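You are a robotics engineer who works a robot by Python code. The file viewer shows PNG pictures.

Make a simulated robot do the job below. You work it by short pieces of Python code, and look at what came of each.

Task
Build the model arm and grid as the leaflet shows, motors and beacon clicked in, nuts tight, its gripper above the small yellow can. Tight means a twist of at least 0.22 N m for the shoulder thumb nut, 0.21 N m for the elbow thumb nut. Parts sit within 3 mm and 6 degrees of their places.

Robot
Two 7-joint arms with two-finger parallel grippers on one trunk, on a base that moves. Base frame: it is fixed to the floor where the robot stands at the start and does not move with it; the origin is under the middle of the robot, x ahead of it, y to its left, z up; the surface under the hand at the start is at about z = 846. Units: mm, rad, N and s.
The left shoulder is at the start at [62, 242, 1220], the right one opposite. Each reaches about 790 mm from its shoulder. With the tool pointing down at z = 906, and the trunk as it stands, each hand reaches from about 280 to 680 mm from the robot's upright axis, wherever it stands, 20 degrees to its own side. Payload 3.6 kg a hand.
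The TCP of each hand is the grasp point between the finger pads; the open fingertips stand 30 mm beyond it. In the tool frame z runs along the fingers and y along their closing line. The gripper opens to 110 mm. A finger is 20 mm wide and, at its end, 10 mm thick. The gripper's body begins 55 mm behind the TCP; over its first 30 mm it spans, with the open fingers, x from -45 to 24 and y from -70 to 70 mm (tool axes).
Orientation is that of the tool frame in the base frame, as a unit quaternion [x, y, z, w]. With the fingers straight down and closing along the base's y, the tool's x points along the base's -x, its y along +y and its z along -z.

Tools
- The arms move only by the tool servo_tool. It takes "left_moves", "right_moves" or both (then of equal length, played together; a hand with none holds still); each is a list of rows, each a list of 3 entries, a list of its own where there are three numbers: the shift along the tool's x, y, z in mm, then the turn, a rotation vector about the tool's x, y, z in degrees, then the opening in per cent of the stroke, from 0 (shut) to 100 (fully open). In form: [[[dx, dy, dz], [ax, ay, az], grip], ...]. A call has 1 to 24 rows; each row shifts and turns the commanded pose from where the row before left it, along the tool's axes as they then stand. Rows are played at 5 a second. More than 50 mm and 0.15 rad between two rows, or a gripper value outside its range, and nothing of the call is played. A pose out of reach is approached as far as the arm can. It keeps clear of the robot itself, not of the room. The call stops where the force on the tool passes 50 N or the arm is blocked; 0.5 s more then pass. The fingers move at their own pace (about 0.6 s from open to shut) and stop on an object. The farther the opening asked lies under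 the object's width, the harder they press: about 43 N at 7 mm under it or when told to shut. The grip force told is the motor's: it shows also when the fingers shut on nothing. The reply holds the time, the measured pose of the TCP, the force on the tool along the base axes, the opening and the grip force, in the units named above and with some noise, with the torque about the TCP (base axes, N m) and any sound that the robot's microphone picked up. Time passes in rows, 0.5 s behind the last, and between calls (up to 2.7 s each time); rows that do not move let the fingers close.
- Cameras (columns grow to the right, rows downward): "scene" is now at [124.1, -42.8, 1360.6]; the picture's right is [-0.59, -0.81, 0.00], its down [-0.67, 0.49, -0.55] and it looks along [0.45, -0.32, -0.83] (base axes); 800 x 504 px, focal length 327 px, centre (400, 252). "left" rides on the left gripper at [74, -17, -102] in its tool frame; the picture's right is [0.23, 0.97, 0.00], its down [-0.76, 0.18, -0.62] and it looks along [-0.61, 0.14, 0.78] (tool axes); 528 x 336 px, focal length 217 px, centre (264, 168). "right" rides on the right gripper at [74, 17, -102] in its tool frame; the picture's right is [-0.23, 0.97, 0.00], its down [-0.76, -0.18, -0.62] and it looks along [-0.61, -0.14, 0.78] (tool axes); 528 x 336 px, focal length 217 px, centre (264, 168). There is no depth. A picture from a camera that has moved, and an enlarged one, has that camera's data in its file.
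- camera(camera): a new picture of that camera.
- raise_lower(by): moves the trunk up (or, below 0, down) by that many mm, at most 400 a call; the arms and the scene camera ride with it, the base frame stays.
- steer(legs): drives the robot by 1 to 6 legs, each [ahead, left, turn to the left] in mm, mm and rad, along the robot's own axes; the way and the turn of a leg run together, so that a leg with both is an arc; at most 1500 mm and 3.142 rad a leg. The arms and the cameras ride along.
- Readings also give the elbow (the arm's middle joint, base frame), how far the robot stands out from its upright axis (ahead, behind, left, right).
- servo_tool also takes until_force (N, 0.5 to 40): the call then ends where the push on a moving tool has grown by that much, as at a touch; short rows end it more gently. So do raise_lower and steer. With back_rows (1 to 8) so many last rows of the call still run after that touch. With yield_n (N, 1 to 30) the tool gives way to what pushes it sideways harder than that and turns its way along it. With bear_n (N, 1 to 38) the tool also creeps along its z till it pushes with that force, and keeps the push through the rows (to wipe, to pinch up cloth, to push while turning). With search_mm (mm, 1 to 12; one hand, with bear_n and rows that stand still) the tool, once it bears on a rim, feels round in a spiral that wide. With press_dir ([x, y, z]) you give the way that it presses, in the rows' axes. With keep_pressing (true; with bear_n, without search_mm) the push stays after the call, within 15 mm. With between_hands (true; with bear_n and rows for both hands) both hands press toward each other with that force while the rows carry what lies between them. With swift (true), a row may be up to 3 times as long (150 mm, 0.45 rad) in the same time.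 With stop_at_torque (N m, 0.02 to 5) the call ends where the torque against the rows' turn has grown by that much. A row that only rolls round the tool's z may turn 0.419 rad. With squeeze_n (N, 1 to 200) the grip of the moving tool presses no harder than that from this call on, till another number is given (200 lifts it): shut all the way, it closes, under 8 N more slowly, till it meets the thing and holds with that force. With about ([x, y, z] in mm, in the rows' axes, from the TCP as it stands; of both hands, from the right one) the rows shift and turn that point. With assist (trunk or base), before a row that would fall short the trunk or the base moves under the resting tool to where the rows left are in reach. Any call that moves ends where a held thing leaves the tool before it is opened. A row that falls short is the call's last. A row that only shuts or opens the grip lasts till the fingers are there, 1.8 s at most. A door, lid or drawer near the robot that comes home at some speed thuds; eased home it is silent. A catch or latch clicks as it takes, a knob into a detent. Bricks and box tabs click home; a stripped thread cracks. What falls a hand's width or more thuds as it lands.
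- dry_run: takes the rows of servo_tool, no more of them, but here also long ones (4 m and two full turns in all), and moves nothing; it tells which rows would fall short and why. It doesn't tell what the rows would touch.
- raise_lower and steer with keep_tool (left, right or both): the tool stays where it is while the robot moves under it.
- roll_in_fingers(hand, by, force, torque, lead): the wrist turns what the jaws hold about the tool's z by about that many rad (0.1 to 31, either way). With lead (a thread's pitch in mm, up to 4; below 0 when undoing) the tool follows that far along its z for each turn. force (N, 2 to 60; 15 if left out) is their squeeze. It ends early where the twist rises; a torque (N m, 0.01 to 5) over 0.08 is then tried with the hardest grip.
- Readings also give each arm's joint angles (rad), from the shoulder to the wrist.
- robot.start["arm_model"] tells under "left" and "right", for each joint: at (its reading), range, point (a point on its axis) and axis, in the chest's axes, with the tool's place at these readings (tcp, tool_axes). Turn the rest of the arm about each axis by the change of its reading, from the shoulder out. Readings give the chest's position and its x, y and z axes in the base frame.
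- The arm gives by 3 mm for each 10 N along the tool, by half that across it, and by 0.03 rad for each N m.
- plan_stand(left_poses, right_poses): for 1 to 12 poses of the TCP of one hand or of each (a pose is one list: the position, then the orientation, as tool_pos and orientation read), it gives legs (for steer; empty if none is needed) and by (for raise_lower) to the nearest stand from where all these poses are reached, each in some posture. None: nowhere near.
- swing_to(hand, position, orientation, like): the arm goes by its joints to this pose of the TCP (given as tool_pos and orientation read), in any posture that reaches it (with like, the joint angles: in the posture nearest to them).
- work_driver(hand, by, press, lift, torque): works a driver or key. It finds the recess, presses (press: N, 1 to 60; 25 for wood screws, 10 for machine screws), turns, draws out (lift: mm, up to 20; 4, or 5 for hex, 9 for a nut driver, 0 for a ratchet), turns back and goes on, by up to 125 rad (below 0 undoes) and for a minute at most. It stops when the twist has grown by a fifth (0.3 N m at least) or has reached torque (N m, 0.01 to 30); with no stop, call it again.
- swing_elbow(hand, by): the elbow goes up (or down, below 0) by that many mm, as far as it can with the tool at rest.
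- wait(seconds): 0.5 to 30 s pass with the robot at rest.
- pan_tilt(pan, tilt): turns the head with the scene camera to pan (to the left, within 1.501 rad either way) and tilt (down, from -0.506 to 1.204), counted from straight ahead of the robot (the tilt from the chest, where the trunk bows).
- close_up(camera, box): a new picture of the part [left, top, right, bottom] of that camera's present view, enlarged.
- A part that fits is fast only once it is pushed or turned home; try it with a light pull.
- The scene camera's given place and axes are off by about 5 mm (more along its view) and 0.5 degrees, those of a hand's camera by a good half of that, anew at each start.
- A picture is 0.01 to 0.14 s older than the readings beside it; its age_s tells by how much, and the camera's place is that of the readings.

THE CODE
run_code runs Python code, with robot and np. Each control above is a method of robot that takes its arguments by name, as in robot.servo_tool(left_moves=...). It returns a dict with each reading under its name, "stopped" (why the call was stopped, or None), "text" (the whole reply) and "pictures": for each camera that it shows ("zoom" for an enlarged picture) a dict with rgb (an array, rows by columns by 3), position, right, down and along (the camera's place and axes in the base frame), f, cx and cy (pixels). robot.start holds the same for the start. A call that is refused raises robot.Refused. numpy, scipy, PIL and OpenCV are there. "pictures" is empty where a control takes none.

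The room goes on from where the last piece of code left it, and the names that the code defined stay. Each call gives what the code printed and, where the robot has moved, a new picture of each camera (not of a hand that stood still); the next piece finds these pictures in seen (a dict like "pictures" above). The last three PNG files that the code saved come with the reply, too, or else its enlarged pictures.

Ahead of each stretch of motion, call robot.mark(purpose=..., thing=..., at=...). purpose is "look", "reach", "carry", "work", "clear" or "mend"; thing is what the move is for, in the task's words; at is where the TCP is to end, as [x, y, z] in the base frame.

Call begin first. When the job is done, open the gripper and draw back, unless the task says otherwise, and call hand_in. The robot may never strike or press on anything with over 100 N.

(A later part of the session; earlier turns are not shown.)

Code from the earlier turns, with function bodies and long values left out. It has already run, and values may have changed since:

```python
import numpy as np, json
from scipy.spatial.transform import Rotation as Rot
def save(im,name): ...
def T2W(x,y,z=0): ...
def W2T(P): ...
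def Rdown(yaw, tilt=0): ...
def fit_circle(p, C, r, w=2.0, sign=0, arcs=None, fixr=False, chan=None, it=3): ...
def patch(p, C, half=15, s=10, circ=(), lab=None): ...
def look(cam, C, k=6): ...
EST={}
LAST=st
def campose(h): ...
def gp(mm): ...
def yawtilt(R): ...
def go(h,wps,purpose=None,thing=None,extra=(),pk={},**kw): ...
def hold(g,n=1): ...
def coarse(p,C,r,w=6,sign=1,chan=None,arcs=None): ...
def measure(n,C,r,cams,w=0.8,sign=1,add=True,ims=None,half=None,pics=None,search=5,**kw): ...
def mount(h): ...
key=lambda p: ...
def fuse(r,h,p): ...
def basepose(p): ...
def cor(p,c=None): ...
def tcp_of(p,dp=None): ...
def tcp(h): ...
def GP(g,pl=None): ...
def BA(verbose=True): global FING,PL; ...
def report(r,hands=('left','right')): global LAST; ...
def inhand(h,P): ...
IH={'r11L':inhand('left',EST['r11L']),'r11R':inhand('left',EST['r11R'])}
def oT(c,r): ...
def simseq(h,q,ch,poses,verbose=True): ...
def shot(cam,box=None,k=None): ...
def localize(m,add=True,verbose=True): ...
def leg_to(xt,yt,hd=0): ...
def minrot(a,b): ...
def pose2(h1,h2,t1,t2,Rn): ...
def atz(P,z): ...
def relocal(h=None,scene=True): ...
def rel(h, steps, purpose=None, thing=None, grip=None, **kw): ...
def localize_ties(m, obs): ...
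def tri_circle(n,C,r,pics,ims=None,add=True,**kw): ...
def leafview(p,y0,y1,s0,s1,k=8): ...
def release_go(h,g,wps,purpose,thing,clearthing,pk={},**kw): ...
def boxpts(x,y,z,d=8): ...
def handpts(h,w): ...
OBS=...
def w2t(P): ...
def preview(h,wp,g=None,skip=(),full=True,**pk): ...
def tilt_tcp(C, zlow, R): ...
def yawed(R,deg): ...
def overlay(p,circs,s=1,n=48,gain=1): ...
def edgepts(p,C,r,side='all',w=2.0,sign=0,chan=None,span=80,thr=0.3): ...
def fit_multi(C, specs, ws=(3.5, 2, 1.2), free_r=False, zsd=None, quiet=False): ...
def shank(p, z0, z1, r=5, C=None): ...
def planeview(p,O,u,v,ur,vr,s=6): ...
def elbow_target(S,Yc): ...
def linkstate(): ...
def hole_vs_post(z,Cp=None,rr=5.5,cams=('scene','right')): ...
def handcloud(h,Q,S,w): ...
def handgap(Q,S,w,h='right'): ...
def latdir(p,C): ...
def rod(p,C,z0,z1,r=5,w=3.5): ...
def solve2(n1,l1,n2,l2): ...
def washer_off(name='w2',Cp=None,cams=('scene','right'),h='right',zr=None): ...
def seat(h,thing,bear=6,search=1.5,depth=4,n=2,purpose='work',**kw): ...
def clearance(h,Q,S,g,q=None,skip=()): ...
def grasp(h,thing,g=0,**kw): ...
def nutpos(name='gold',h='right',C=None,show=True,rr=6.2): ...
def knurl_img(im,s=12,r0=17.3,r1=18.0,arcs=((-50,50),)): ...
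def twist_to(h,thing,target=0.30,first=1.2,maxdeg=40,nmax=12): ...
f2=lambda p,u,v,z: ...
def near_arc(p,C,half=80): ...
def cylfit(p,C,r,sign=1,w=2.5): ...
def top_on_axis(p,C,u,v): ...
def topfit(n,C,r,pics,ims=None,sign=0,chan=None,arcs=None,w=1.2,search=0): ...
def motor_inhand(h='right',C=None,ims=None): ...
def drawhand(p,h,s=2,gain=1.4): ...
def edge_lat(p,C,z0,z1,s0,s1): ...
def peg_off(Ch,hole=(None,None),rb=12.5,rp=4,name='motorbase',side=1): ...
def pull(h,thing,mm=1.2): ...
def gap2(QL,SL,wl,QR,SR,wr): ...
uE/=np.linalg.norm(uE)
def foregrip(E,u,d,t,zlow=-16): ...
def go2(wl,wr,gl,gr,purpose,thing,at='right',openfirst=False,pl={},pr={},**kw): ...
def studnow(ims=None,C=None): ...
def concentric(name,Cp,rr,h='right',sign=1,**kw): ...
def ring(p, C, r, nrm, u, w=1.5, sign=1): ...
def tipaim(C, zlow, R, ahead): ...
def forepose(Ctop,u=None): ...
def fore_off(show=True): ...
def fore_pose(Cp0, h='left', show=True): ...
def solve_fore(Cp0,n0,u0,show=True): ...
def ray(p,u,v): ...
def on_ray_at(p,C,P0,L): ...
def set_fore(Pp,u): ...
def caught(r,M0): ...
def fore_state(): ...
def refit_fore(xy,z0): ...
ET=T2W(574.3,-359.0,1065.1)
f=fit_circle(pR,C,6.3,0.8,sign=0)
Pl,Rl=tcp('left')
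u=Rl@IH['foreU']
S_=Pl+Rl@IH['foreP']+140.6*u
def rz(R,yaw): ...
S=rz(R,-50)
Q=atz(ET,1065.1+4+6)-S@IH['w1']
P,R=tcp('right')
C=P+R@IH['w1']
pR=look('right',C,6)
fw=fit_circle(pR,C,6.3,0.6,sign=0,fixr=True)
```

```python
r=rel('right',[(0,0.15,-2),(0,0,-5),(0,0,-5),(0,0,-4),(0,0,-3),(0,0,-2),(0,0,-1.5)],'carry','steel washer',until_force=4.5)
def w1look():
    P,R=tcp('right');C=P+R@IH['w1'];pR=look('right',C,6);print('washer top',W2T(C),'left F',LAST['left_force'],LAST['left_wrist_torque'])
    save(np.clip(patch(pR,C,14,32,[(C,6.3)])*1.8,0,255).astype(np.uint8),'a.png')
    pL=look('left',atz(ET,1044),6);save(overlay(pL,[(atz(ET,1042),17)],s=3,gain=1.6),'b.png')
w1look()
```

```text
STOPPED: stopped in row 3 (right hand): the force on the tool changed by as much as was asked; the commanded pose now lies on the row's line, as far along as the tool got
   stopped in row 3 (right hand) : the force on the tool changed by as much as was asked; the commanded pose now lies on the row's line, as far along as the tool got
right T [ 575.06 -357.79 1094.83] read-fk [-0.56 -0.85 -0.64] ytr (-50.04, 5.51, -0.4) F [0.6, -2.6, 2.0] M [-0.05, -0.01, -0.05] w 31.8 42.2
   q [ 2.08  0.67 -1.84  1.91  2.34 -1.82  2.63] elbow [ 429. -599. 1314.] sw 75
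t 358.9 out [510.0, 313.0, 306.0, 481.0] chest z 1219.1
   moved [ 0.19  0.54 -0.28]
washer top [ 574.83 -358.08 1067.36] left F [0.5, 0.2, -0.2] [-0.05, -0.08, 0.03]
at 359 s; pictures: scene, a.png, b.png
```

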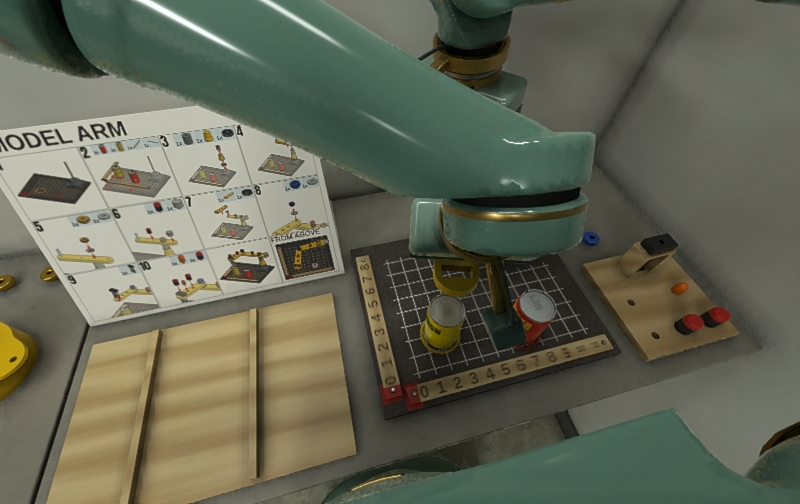

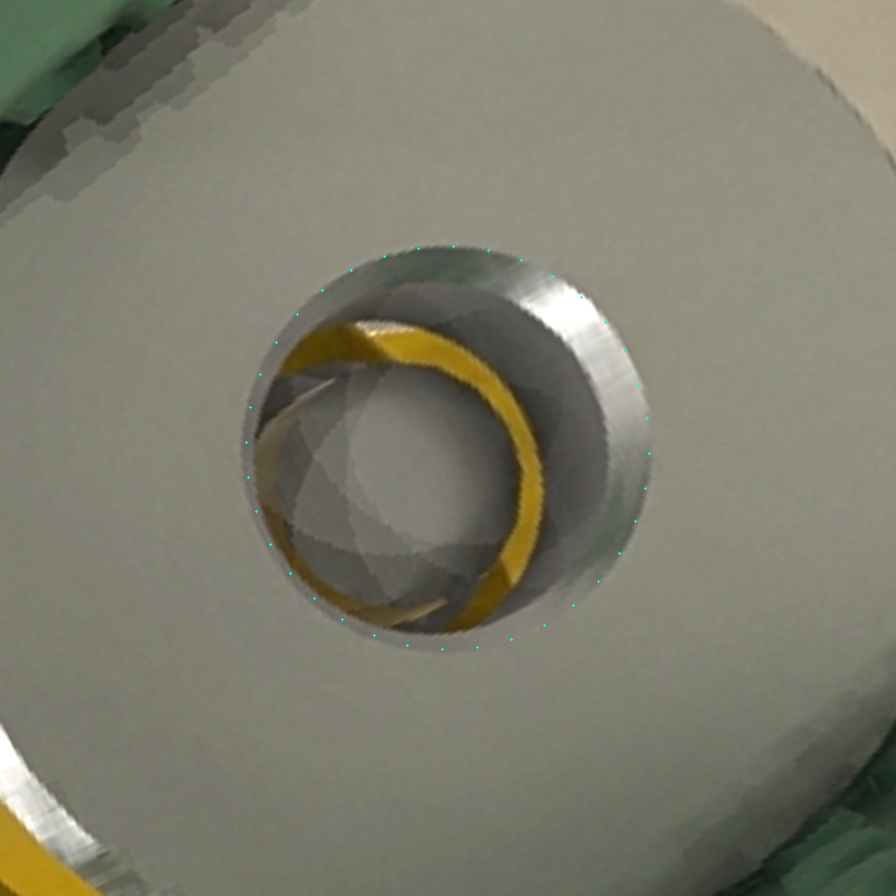

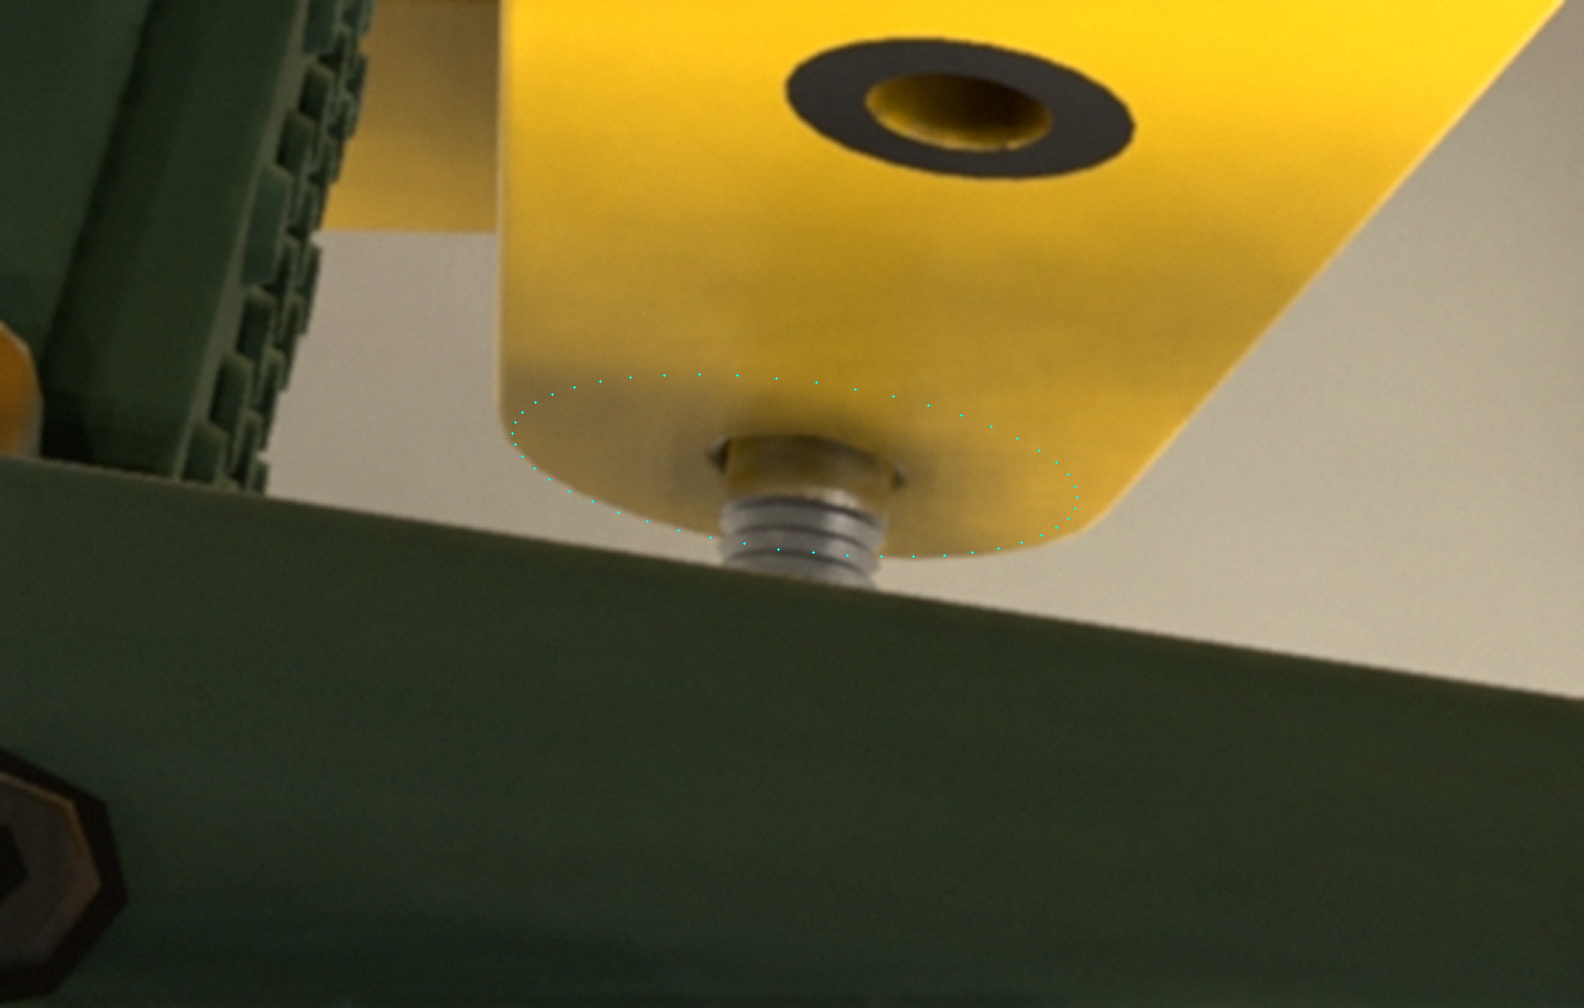

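```python
r=rel('right',[(0.15,-1.0,0.3),(0,0,-1),(0,0,-2),(0,0,-2)],'carry','steel washer',until_force=4.5)
w1look()
```

```text
right T [ 575.53 -358.74 1090.87] read-fk [-0.33 -1.94  1.2 ] ytr (-50.09, 5.39, -0.33) F [-0.3, -0.5, -0.8] M [-0.02, 0.0, -0.01] w 31.8 43.2
   q [ 2.07  0.67 -1.84  1.91  2.33 -1.81  2.63] elbow [ 430. -601. 1308.] sw 76
t 360.0 out [510.0, 313.0, 306.0, 482.0] chest z 1219.1
   moved [ 0.46 -0.94 -3.96]
washer top [ 575.28 -358.96 1063.4 ] left F [0.2, 0.5, 0.9] [-0.08, -0.11, 0.06]
at 360 s; pictures: scene, right, a.png, b.png
```

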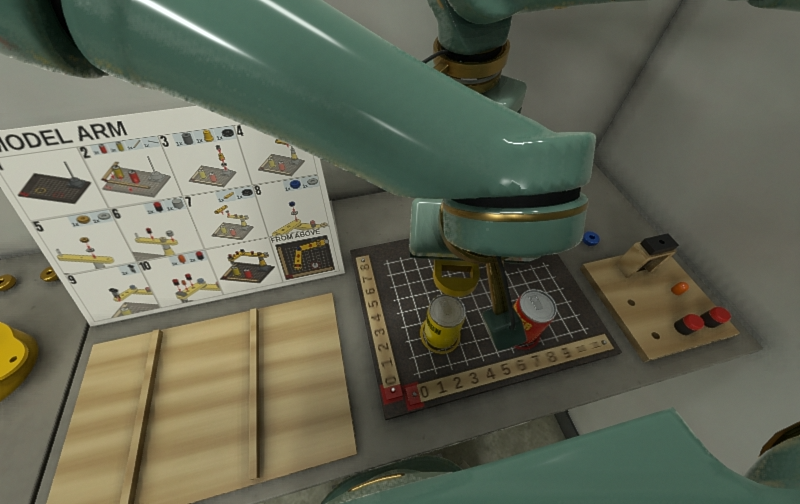

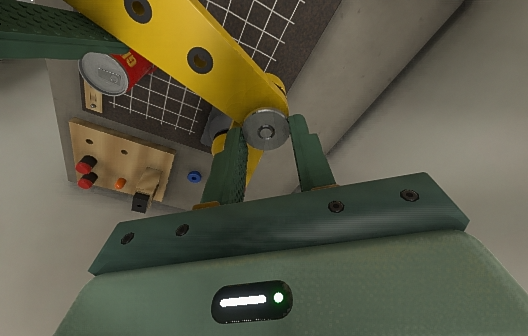

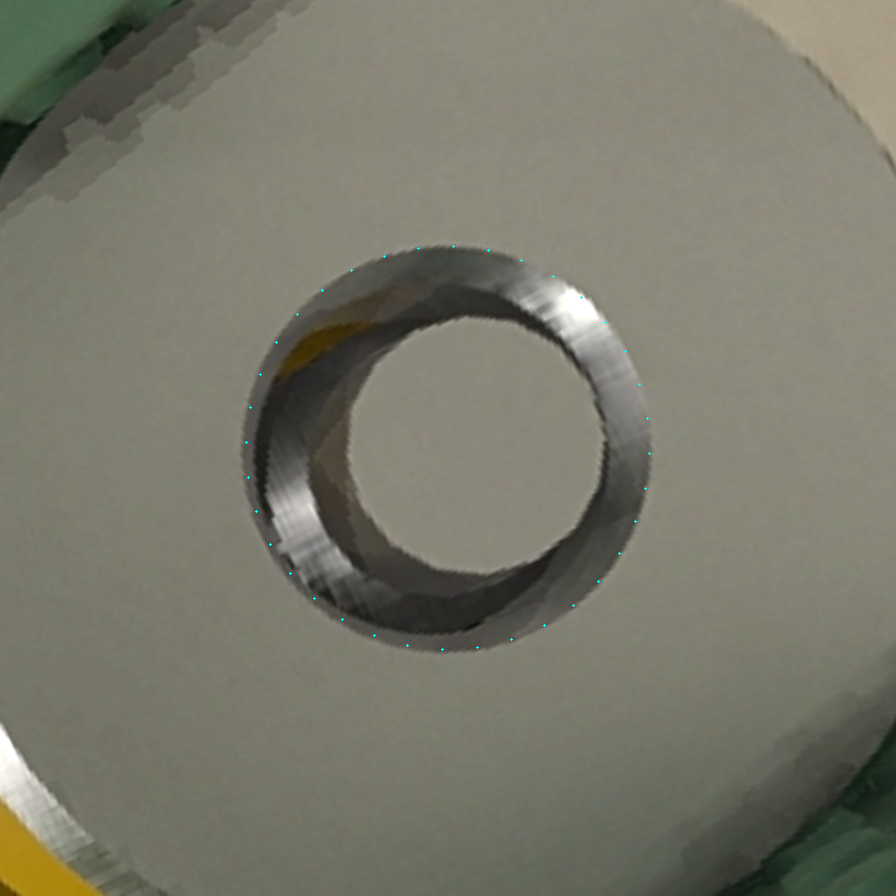

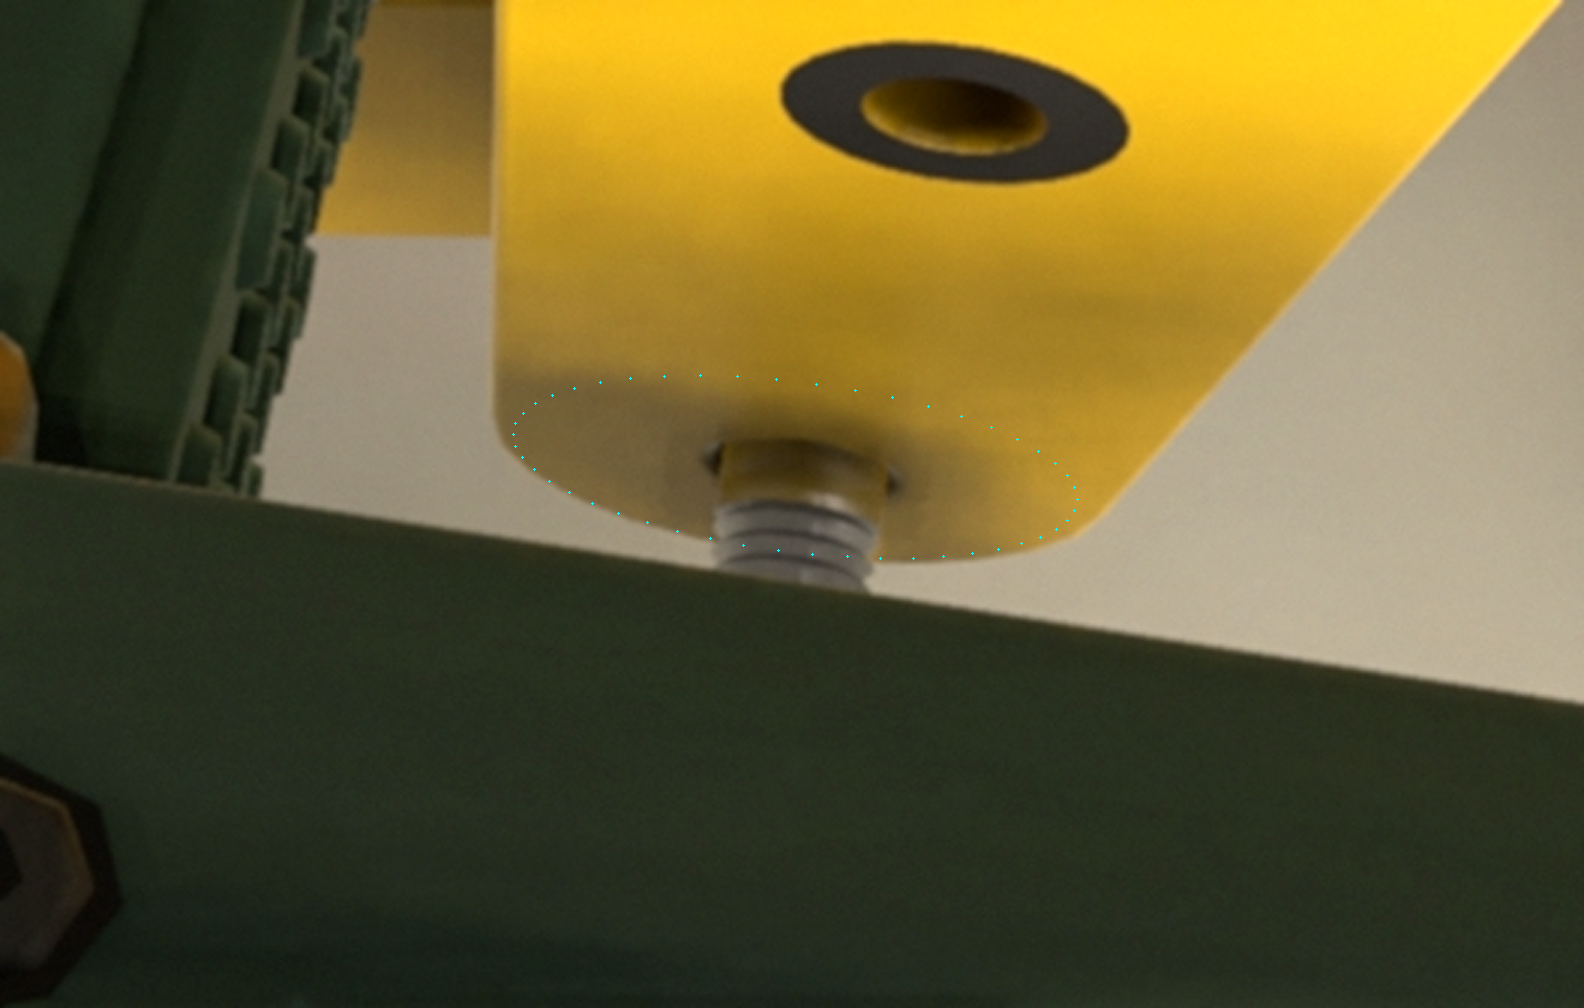

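```python
r=rel('right',[(-0.4,-0.1,-2),(0,0,-5),(0,0,-5),(0,0,-3),(0,0,-2),(0,0,-1.5)],'carry','steel washer',until_force=4.5)
w1look()
```

```text
STOPPED: stopped in row 6 (right hand): the force on the tool changed by as much as was asked; the commanded pose now lies on the row's line, as far along as the tool got
   stopped in row 6 (right hand) : the force on the tool changed by as much as was asked; the commanded pose now lies on the row's line, as far along as the tool got
right T [ 575.05 -359.43 1076.47] read-fk [-0.32 -0.56  0.85] ytr (-50.07, 5.38, -0.29) F [1.1, 0.2, -0.9] M [0.01, 0.01, -0.04] w 31.8 43.3
   q [ 2.04  0.68 -1.85  1.92  2.28 -1.78  2.63] elbow [ 432. -598. 1300.] sw 76
t 361.7 out [509.0, 313.0, 306.0, 484.0] chest z 1219.1
   moved [ -0.48  -0.69 -14.4 ]
washer top [ 574.82 -359.64 1049.  ] left F [0.2, 0.6, 0.0] [-0.06, -0.05, 0.05]
at 362 s; pictures: scene, right, a.png, b.png
```

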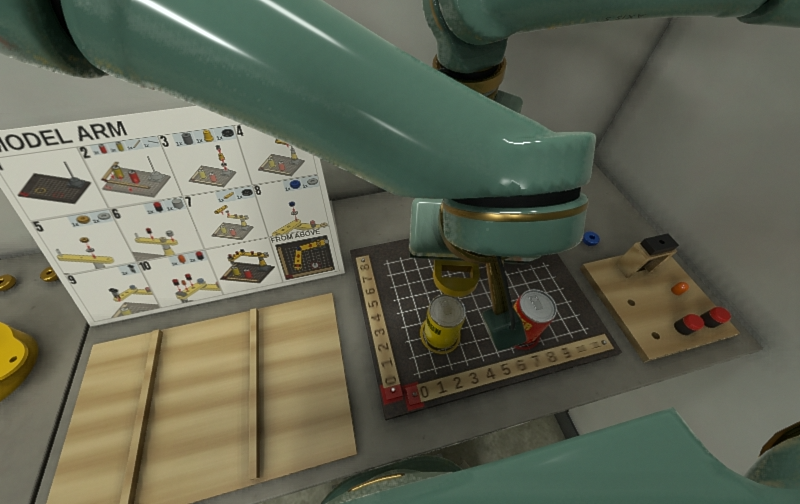

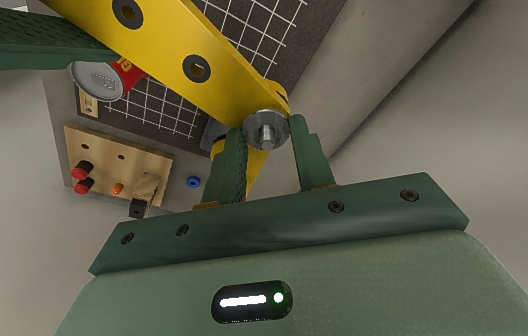

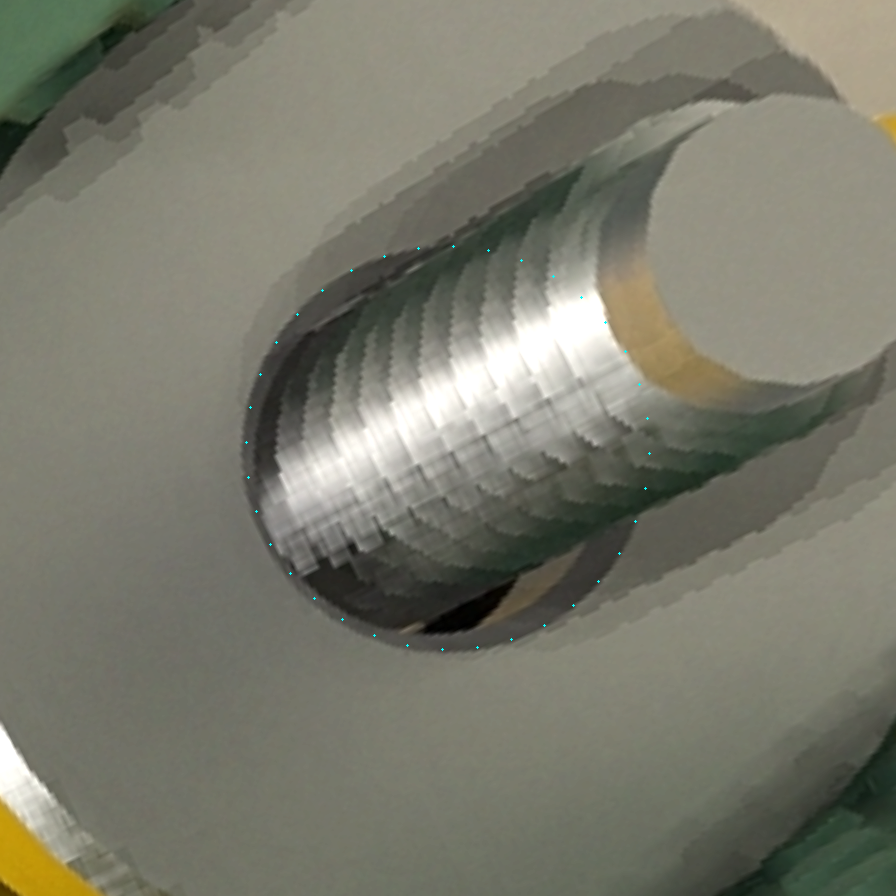

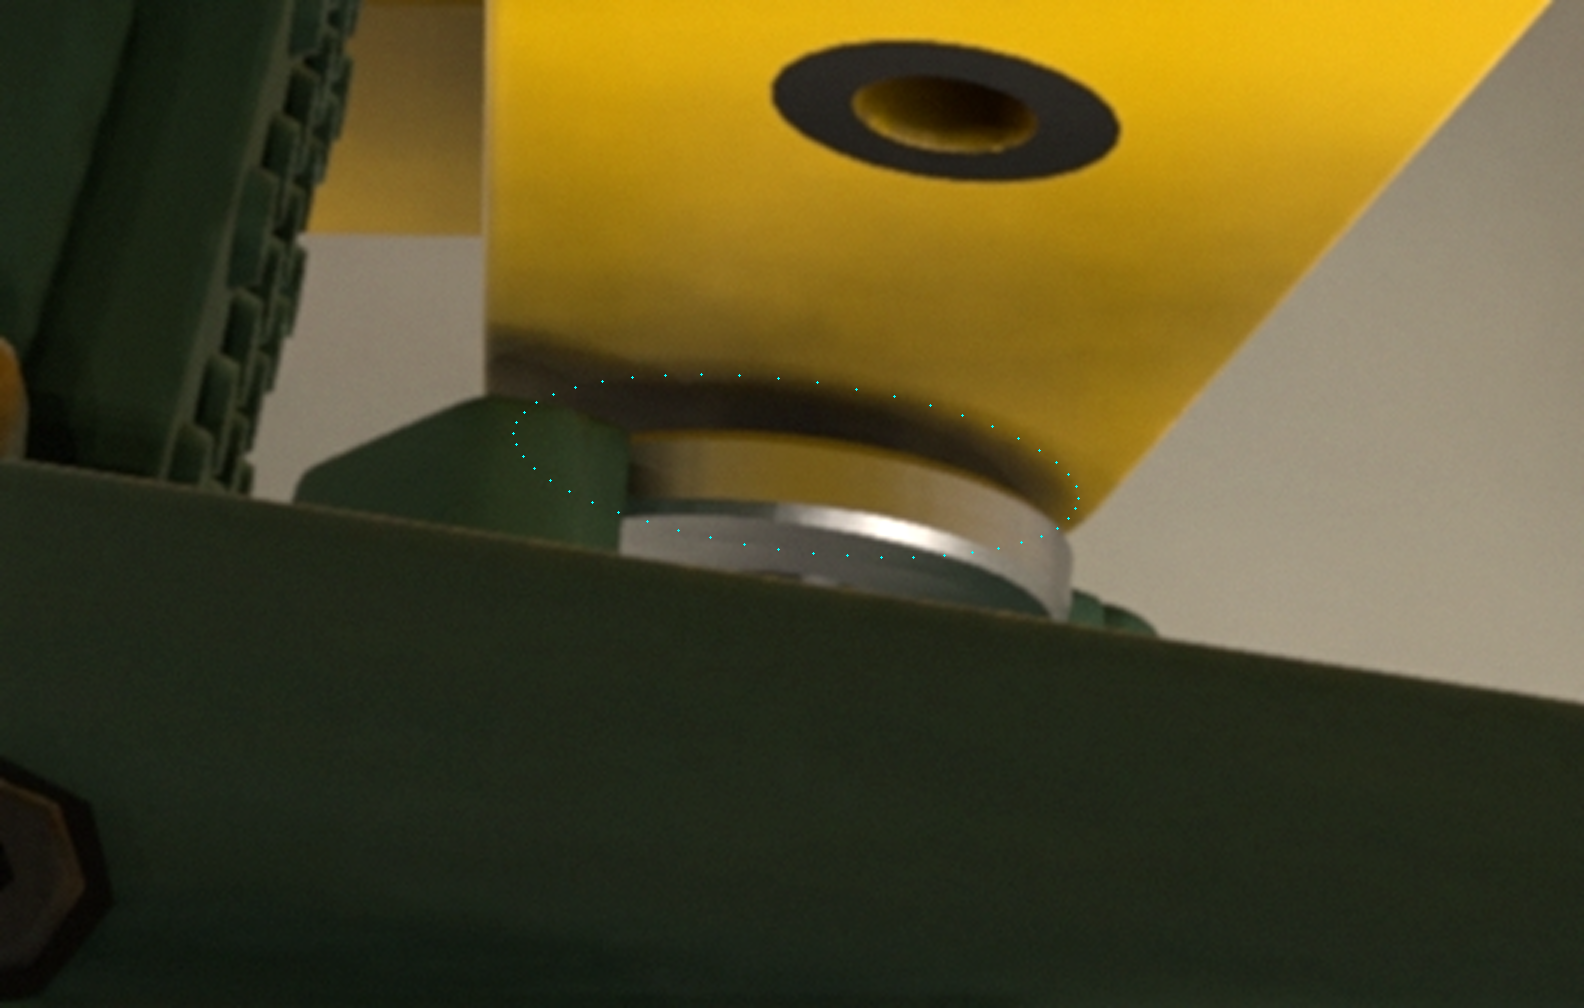

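```python
r=rel('right',[(0.45,0.35,0.2),(0,0,-1.2),(0,0,-1.4),(0,0,-1.2)],'carry','steel washer',until_force=4.5)
w1look()
```

```text
STOPPED: stopped in row 4 (right hand): the force on the tool changed by as much as was asked; the commanded pose now lies on the row's line, as far along as the tool got
   stopped in row 4 (right hand) : the force on the tool changed by as much as was asked; the commanded pose now lies on the row's line, as far along as the tool got
right T [ 574.98 -359.64 1076.18] read-fk [-0.18 -0.14  1.64] ytr (-50.08, 5.4, -0.33) F [1.5, -1.1, -0.2] M [-0.01, -0.02, -0.01] w 31.8 43.0
   q [ 2.04  0.68 -1.85  1.92  2.28 -1.78  2.63] elbow [ 432. -598. 1300.] sw 76
t 363.0 out [509.0, 313.0, 306.0, 484.0] chest z 1219.0
   moved [-0.07 -0.21 -0.29]
washer top [ 574.74 -359.87 1048.71] left F [0.6, -0.3, 0.9] [-0.05, -0.03, 0.05]
at 363 s; pictures: scene, a.png, b.png
```

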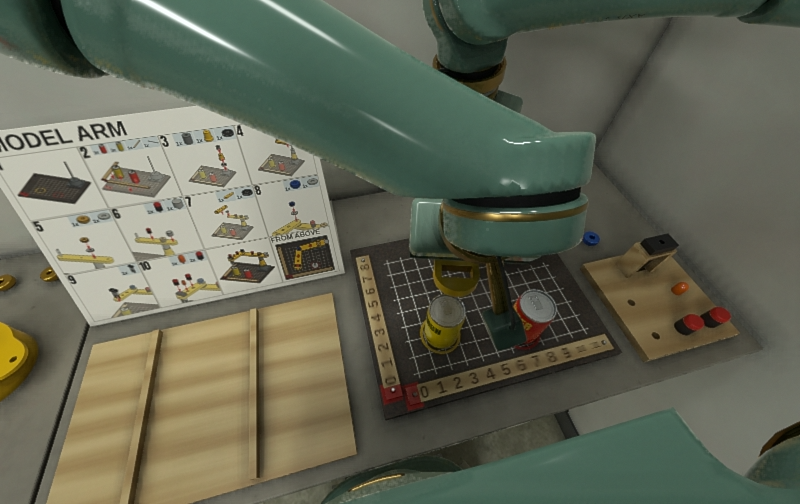

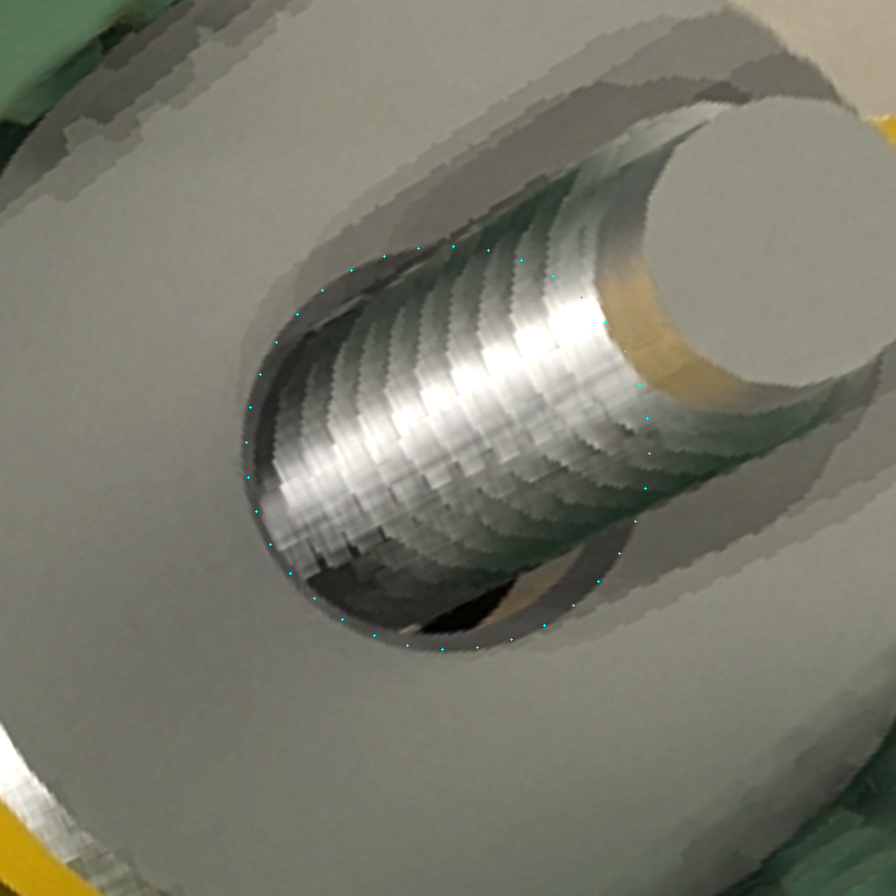

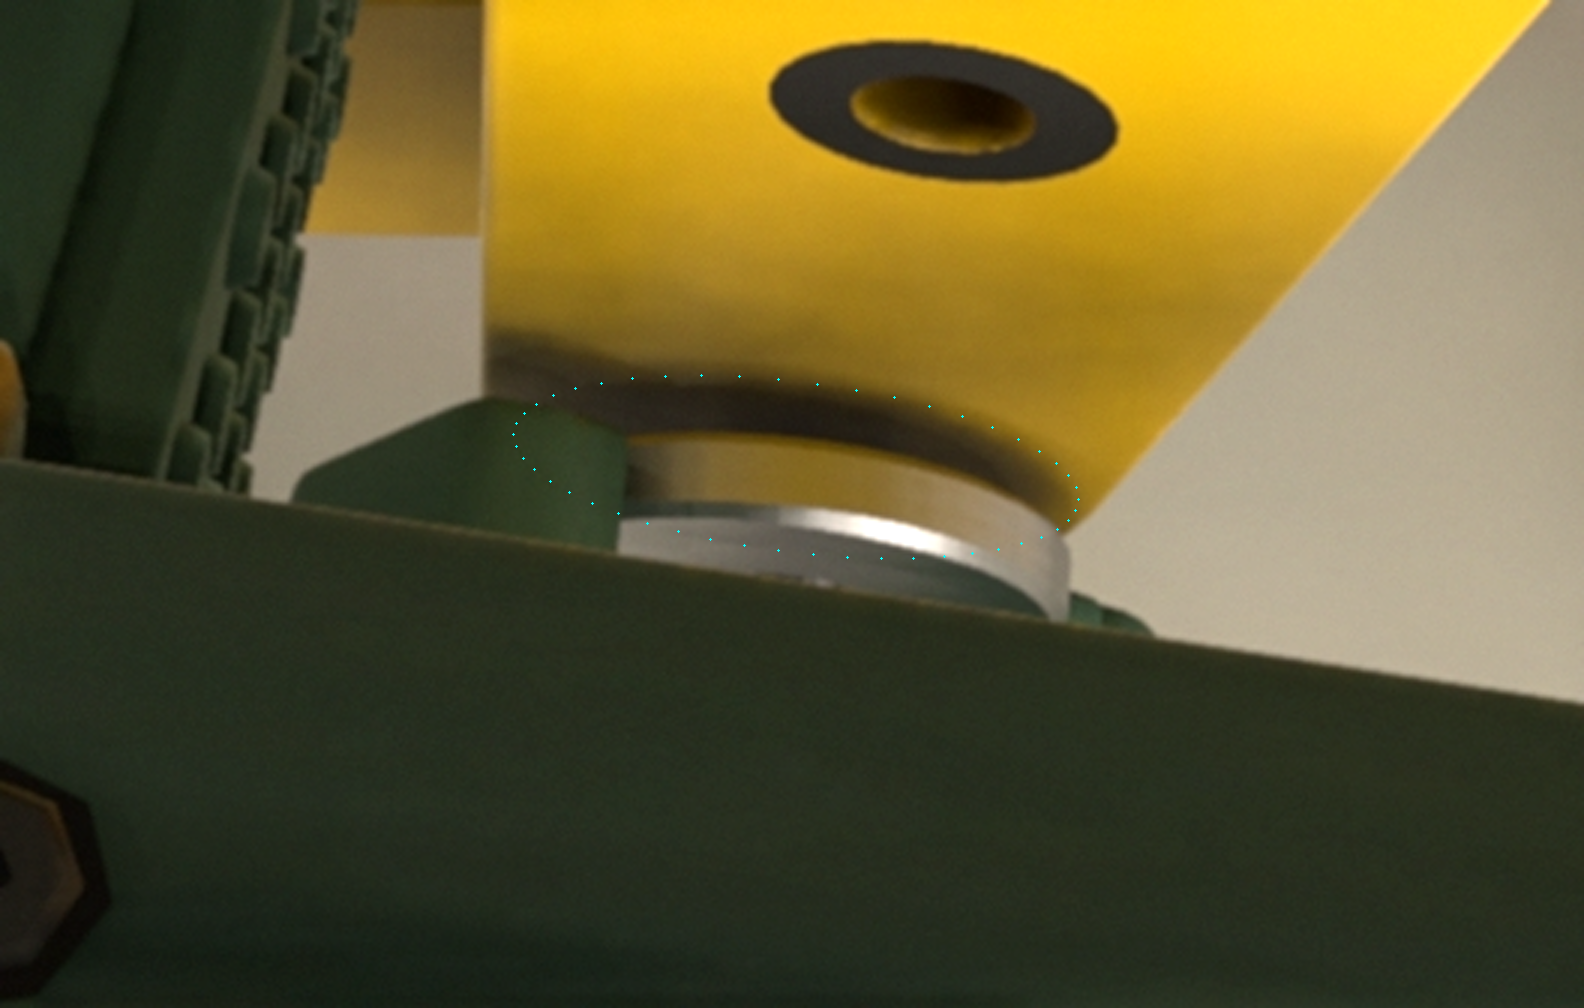

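```python
def w1off(name='w1'):
    P,R=tcp('right');C=P+R@IH[name];p=look('right',C+[0,0,7],5)
    Ct=atz(C,C[2]+15.9);f=fit_circle(p,coarse(p,Ct,3.95,1.5,-1,None,None),3.95,0.7,sign=0,fixr=True);fw=fit_circle(p,C,6.3,0.5,sign=0,arcs=near_arc(p,C,110),fixr=True)
    n=latdir(p,C);l,d=rod(p,fw[0],C[2]+3,C[2]+12,5,2);print('stud - washer: lateral',round(l,2),'dia',round(d,2),'along',W2T(n),'tip',W2T(f[0]-fw[0]),round(f[2],2))
    save(np.clip(patch(p,C,18,25,[(fw[0],6.3),(f[0],3.95)])*1.8,0,255).astype(np.uint8),'a.png')
w1off()
r=rel('right',[(0.3,0.25,0.8),(0.3,0.25,0),(0,0,0)],'carry','steel washer');w1off()
```

```text
stud - washer: lateral -2.33 dia 9.15 along [0.87 0.49 0.  ] tip [ 0.26  0.27 15.9 ] 0.05
right T [ 575.56 -359.4  1076.43] read-fk [-0.32  0.35  1.24] ytr (-50.08, 5.4, -0.43) F [-0.2, -1.8, -0.3] M [-0.05, 0.0, 0.02] w 31.8 43.3
   q [ 2.04  0.67 -1.85  1.92  2.29 -1.78  2.62] elbow [ 431. -599. 1301.] sw 76
t 363.7 out [510.0, 313.0, 306.0, 483.0] chest z 1219.1
   moved [0.58 0.24 0.24]
stud - washer: lateral -0.5 dia 9.7 along [0.87 0.49 0.  ] tip [-0.5   0.09 15.9 ] 0.05
at 364 s; pictures: scene, a.png
```

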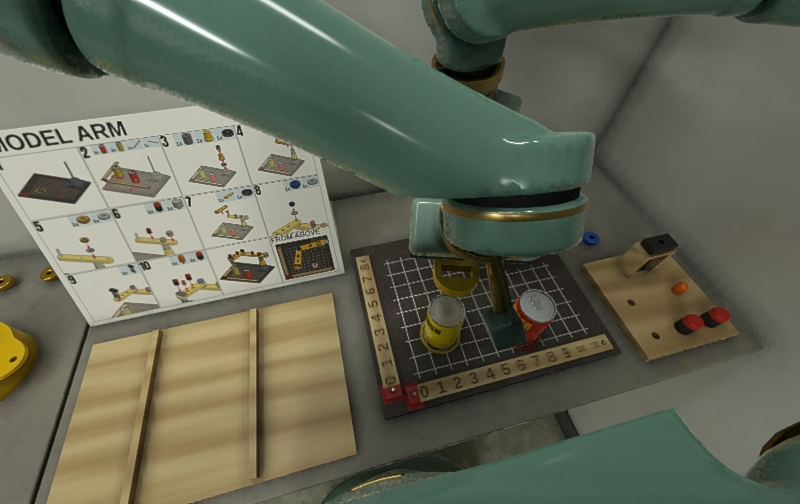

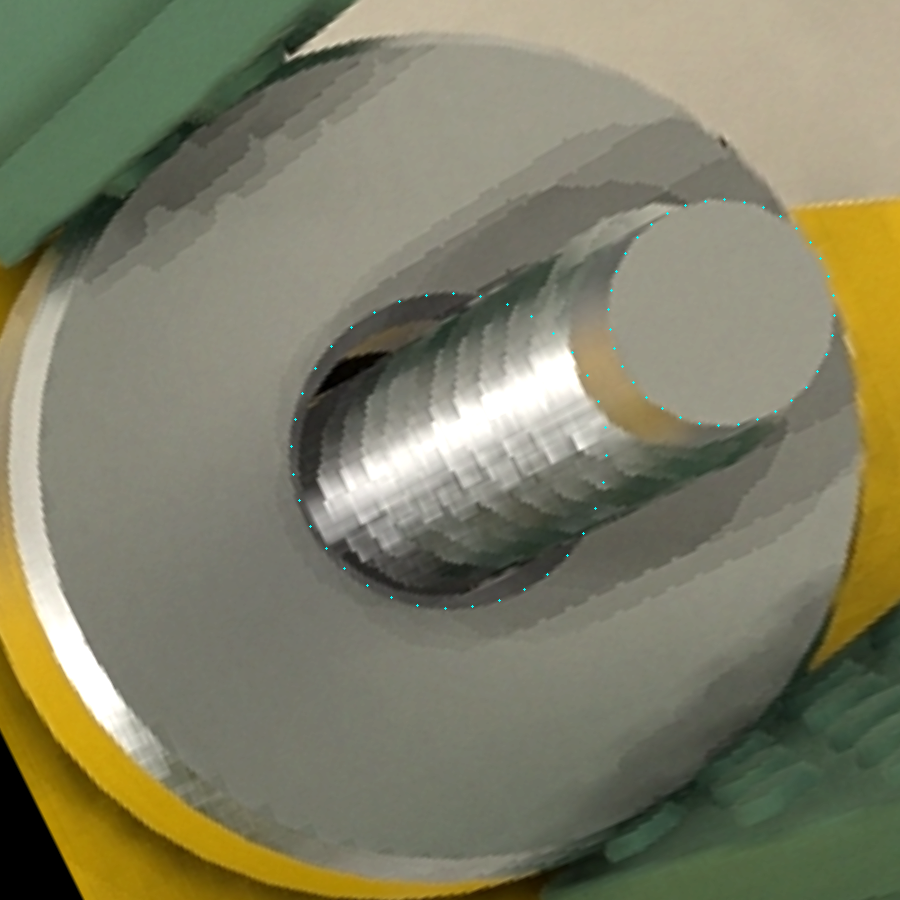

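```python
r=rel('right',[(0,-0.7,0),(0,0,0)],'carry','steel washer');w1off()
r=rel('right',[(0,0,-1.4),(0,0,-1.4),(0,0,-1.2)],'carry','steel washer',until_force=4.5)
w1look()
```

```text
right T [ 575.89 -359.33 1076.16] read-fk [0.68 1.23 0.77] ytr (-50.06, 5.36, -0.34) F [-0.5, 0.1, 0.3] M [0.01, -0.01, -0.01] w 31.8 43.2
   q [ 2.04  0.68 -1.85  1.92  2.28 -1.78  2.62] elbow [ 433. -600. 1300.] sw 76
t 364.5 out [510.0, 313.0, 306.0, 484.0] chest z 1219.1
   moved [ 0.33  0.08 -0.26]
stud - washer: lateral 0.07 dia 10.25 along [0.87 0.49 0.  ] tip [-0.66  0.92 15.9 ] 0.05
right T [ 575.87 -359.79 1073.53] read-fk [ 0.89 -0.73  1.3 ] ytr (-50.05, 5.33, -0.29) F [0.0, -0.1, -0.2] M [0.03, -0.02, -0.02] w 31.8 43.5
   q [ 2.04  0.68 -1.85  1.92  2.27 -1.78  2.62] elbow [ 430. -601. 1299.] sw 76
t 365.4 out [510.0, 313.0, 306.0, 484.0] chest z 1219.1
   moved [-0.02 -0.46 -2.63]
washer top [ 575.61 -359.98 1046.06] left F [0.5, -0.2, -0.8] [-0.09, -0.02, 0.03]
at 365 s; pictures: scene, right, a.png, b.png
```

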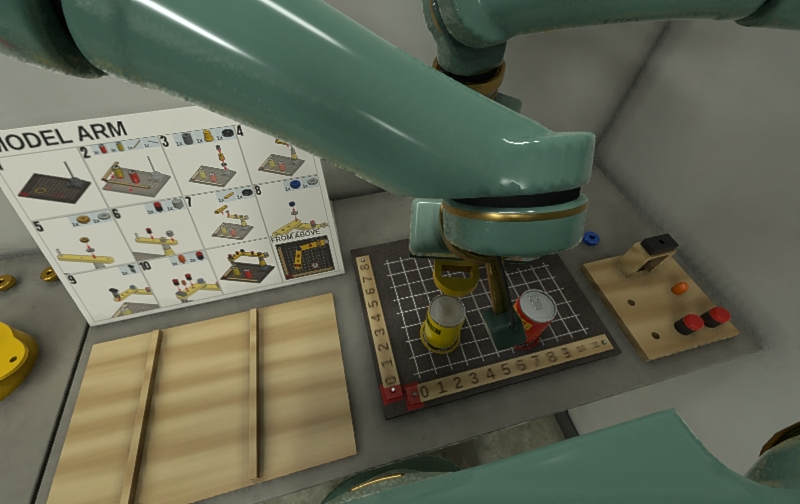

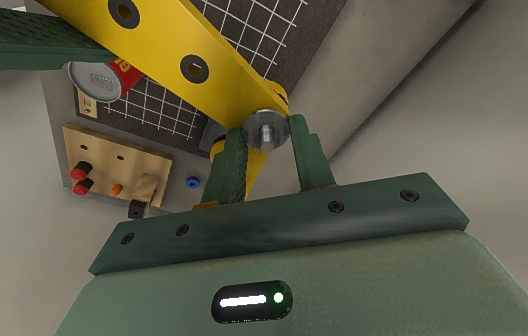

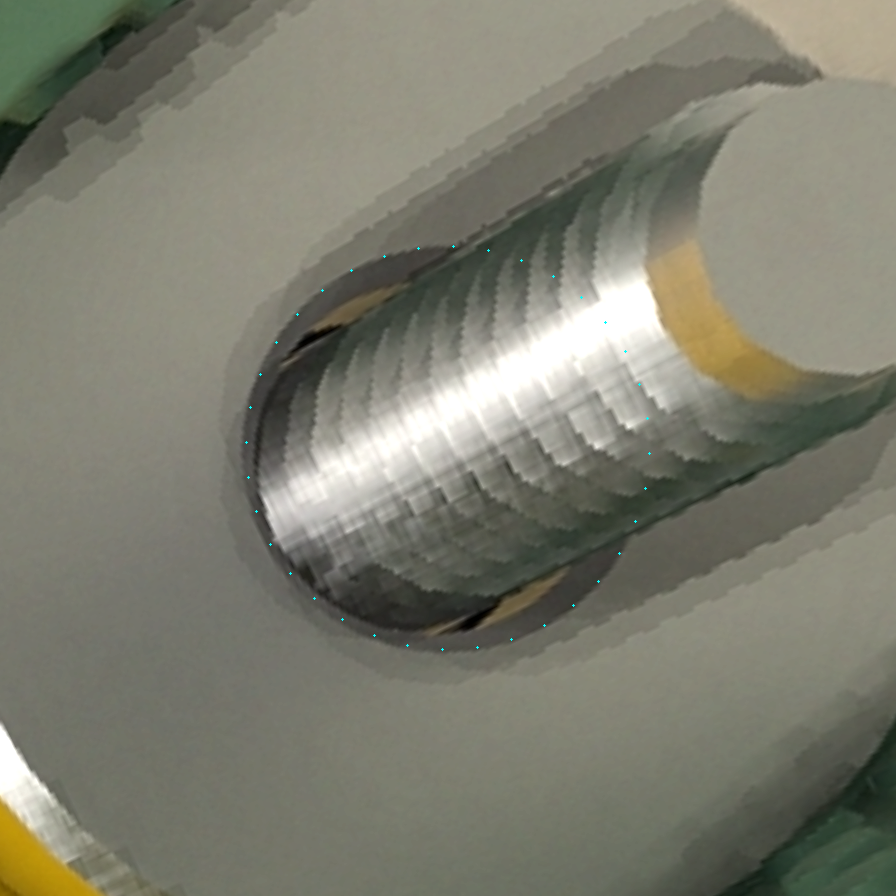

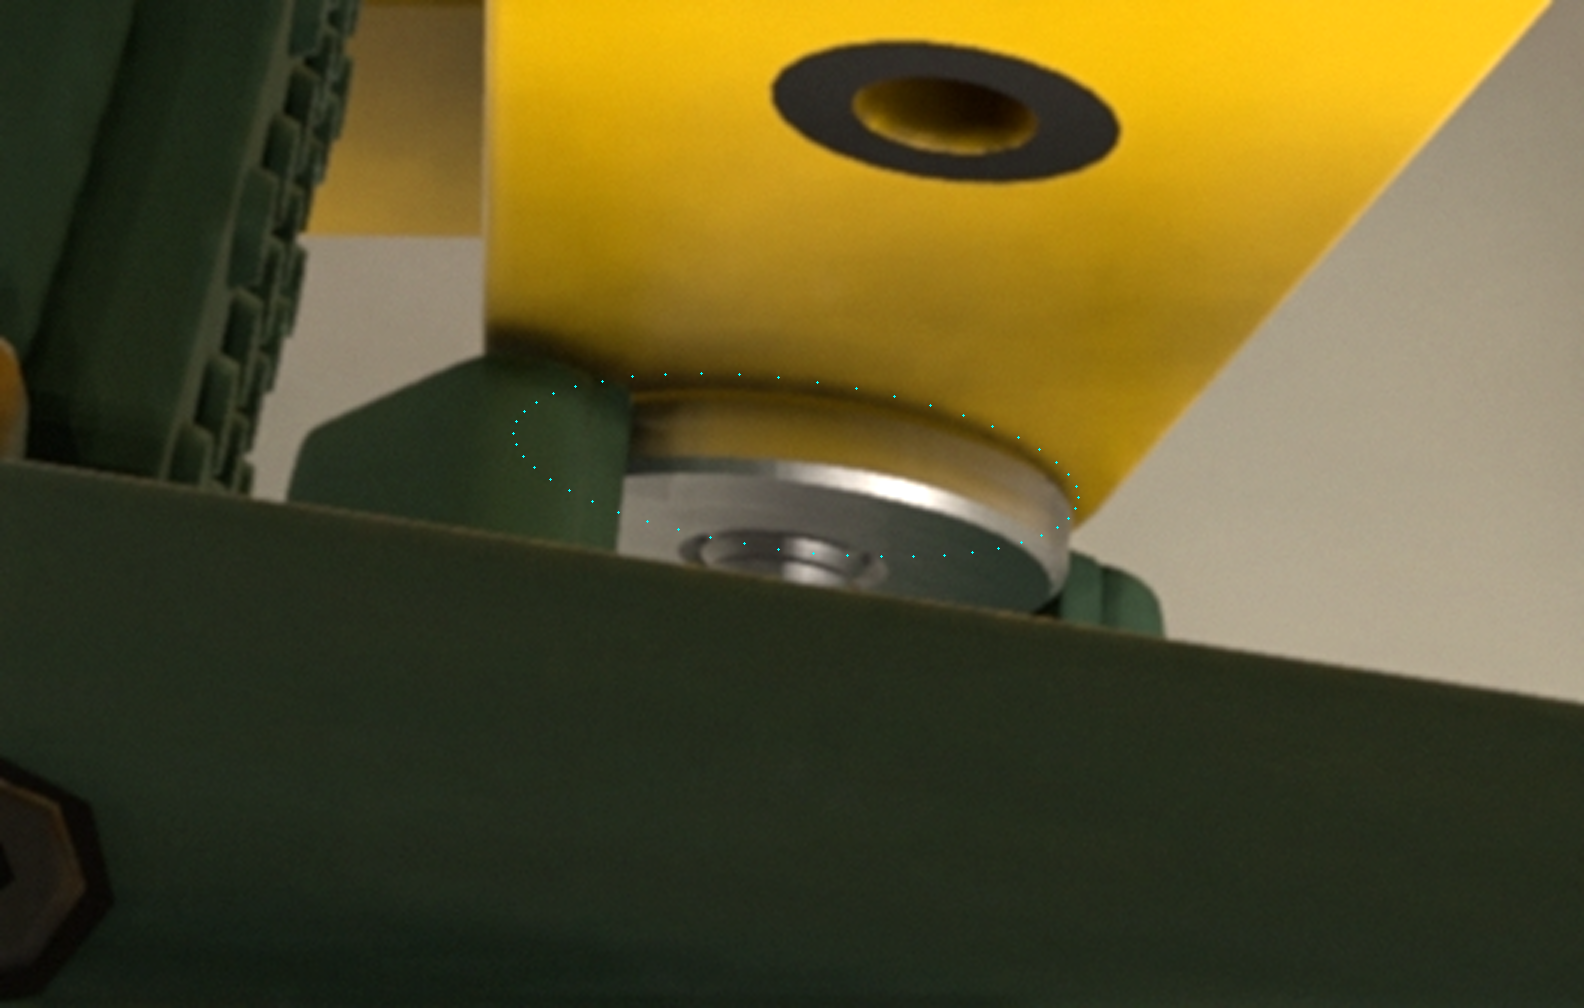

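```python
OBS.pop('stand')
for i,(x,y) in enumerate([(466,-681),(483,-681),(466,-699),(483,-699),(466,-718),(483,-718)]): OBS['stand%d'%i]=(x,y,9,933.6)
for i,s in enumerate(np.linspace(0,140,11)):
    X=W2T(ET+uE*s);OBS['fore%d'%i]=(X[0],X[1],19+7*s/140,1042,1028)
OBS['stud']=(574.4,-359.1,5,1065.3,1003)
Cn=EST['blue']
for y in range(-30,181,15):
    print(y,min((round(c[0]),)+c[1:] for c in [clearance('right',atz(Cn,z),Rdown(y,0),gp(46),skip=('blue',)) for z in range(872,1000,8)]))
```

```text
-30 (9, 'body', 'stand5')
-15 (15, 'body', 'link0')
0 (9, 'body', 'link0')
15 (3, 'body', 'link0')
30 (17, 'body', 'link0')
45 (22, 'camera', 'stand5')
60 (15, 'body', 'stand1')
75 (-1, 'body', 'stand1')
90 (-4, 'body', 'stand1')
105 (-4, 'body', 'stand1')
120 (-5, 'body', 'stand1')
135 (-7, 'body', 'stand1')
150 (-5, 'body', 'stand3')
165 (5, 'body', 'stand5')
180 (12, 'body', 'link0')
at 365 s; pictures: none, as the robot has not moved
```

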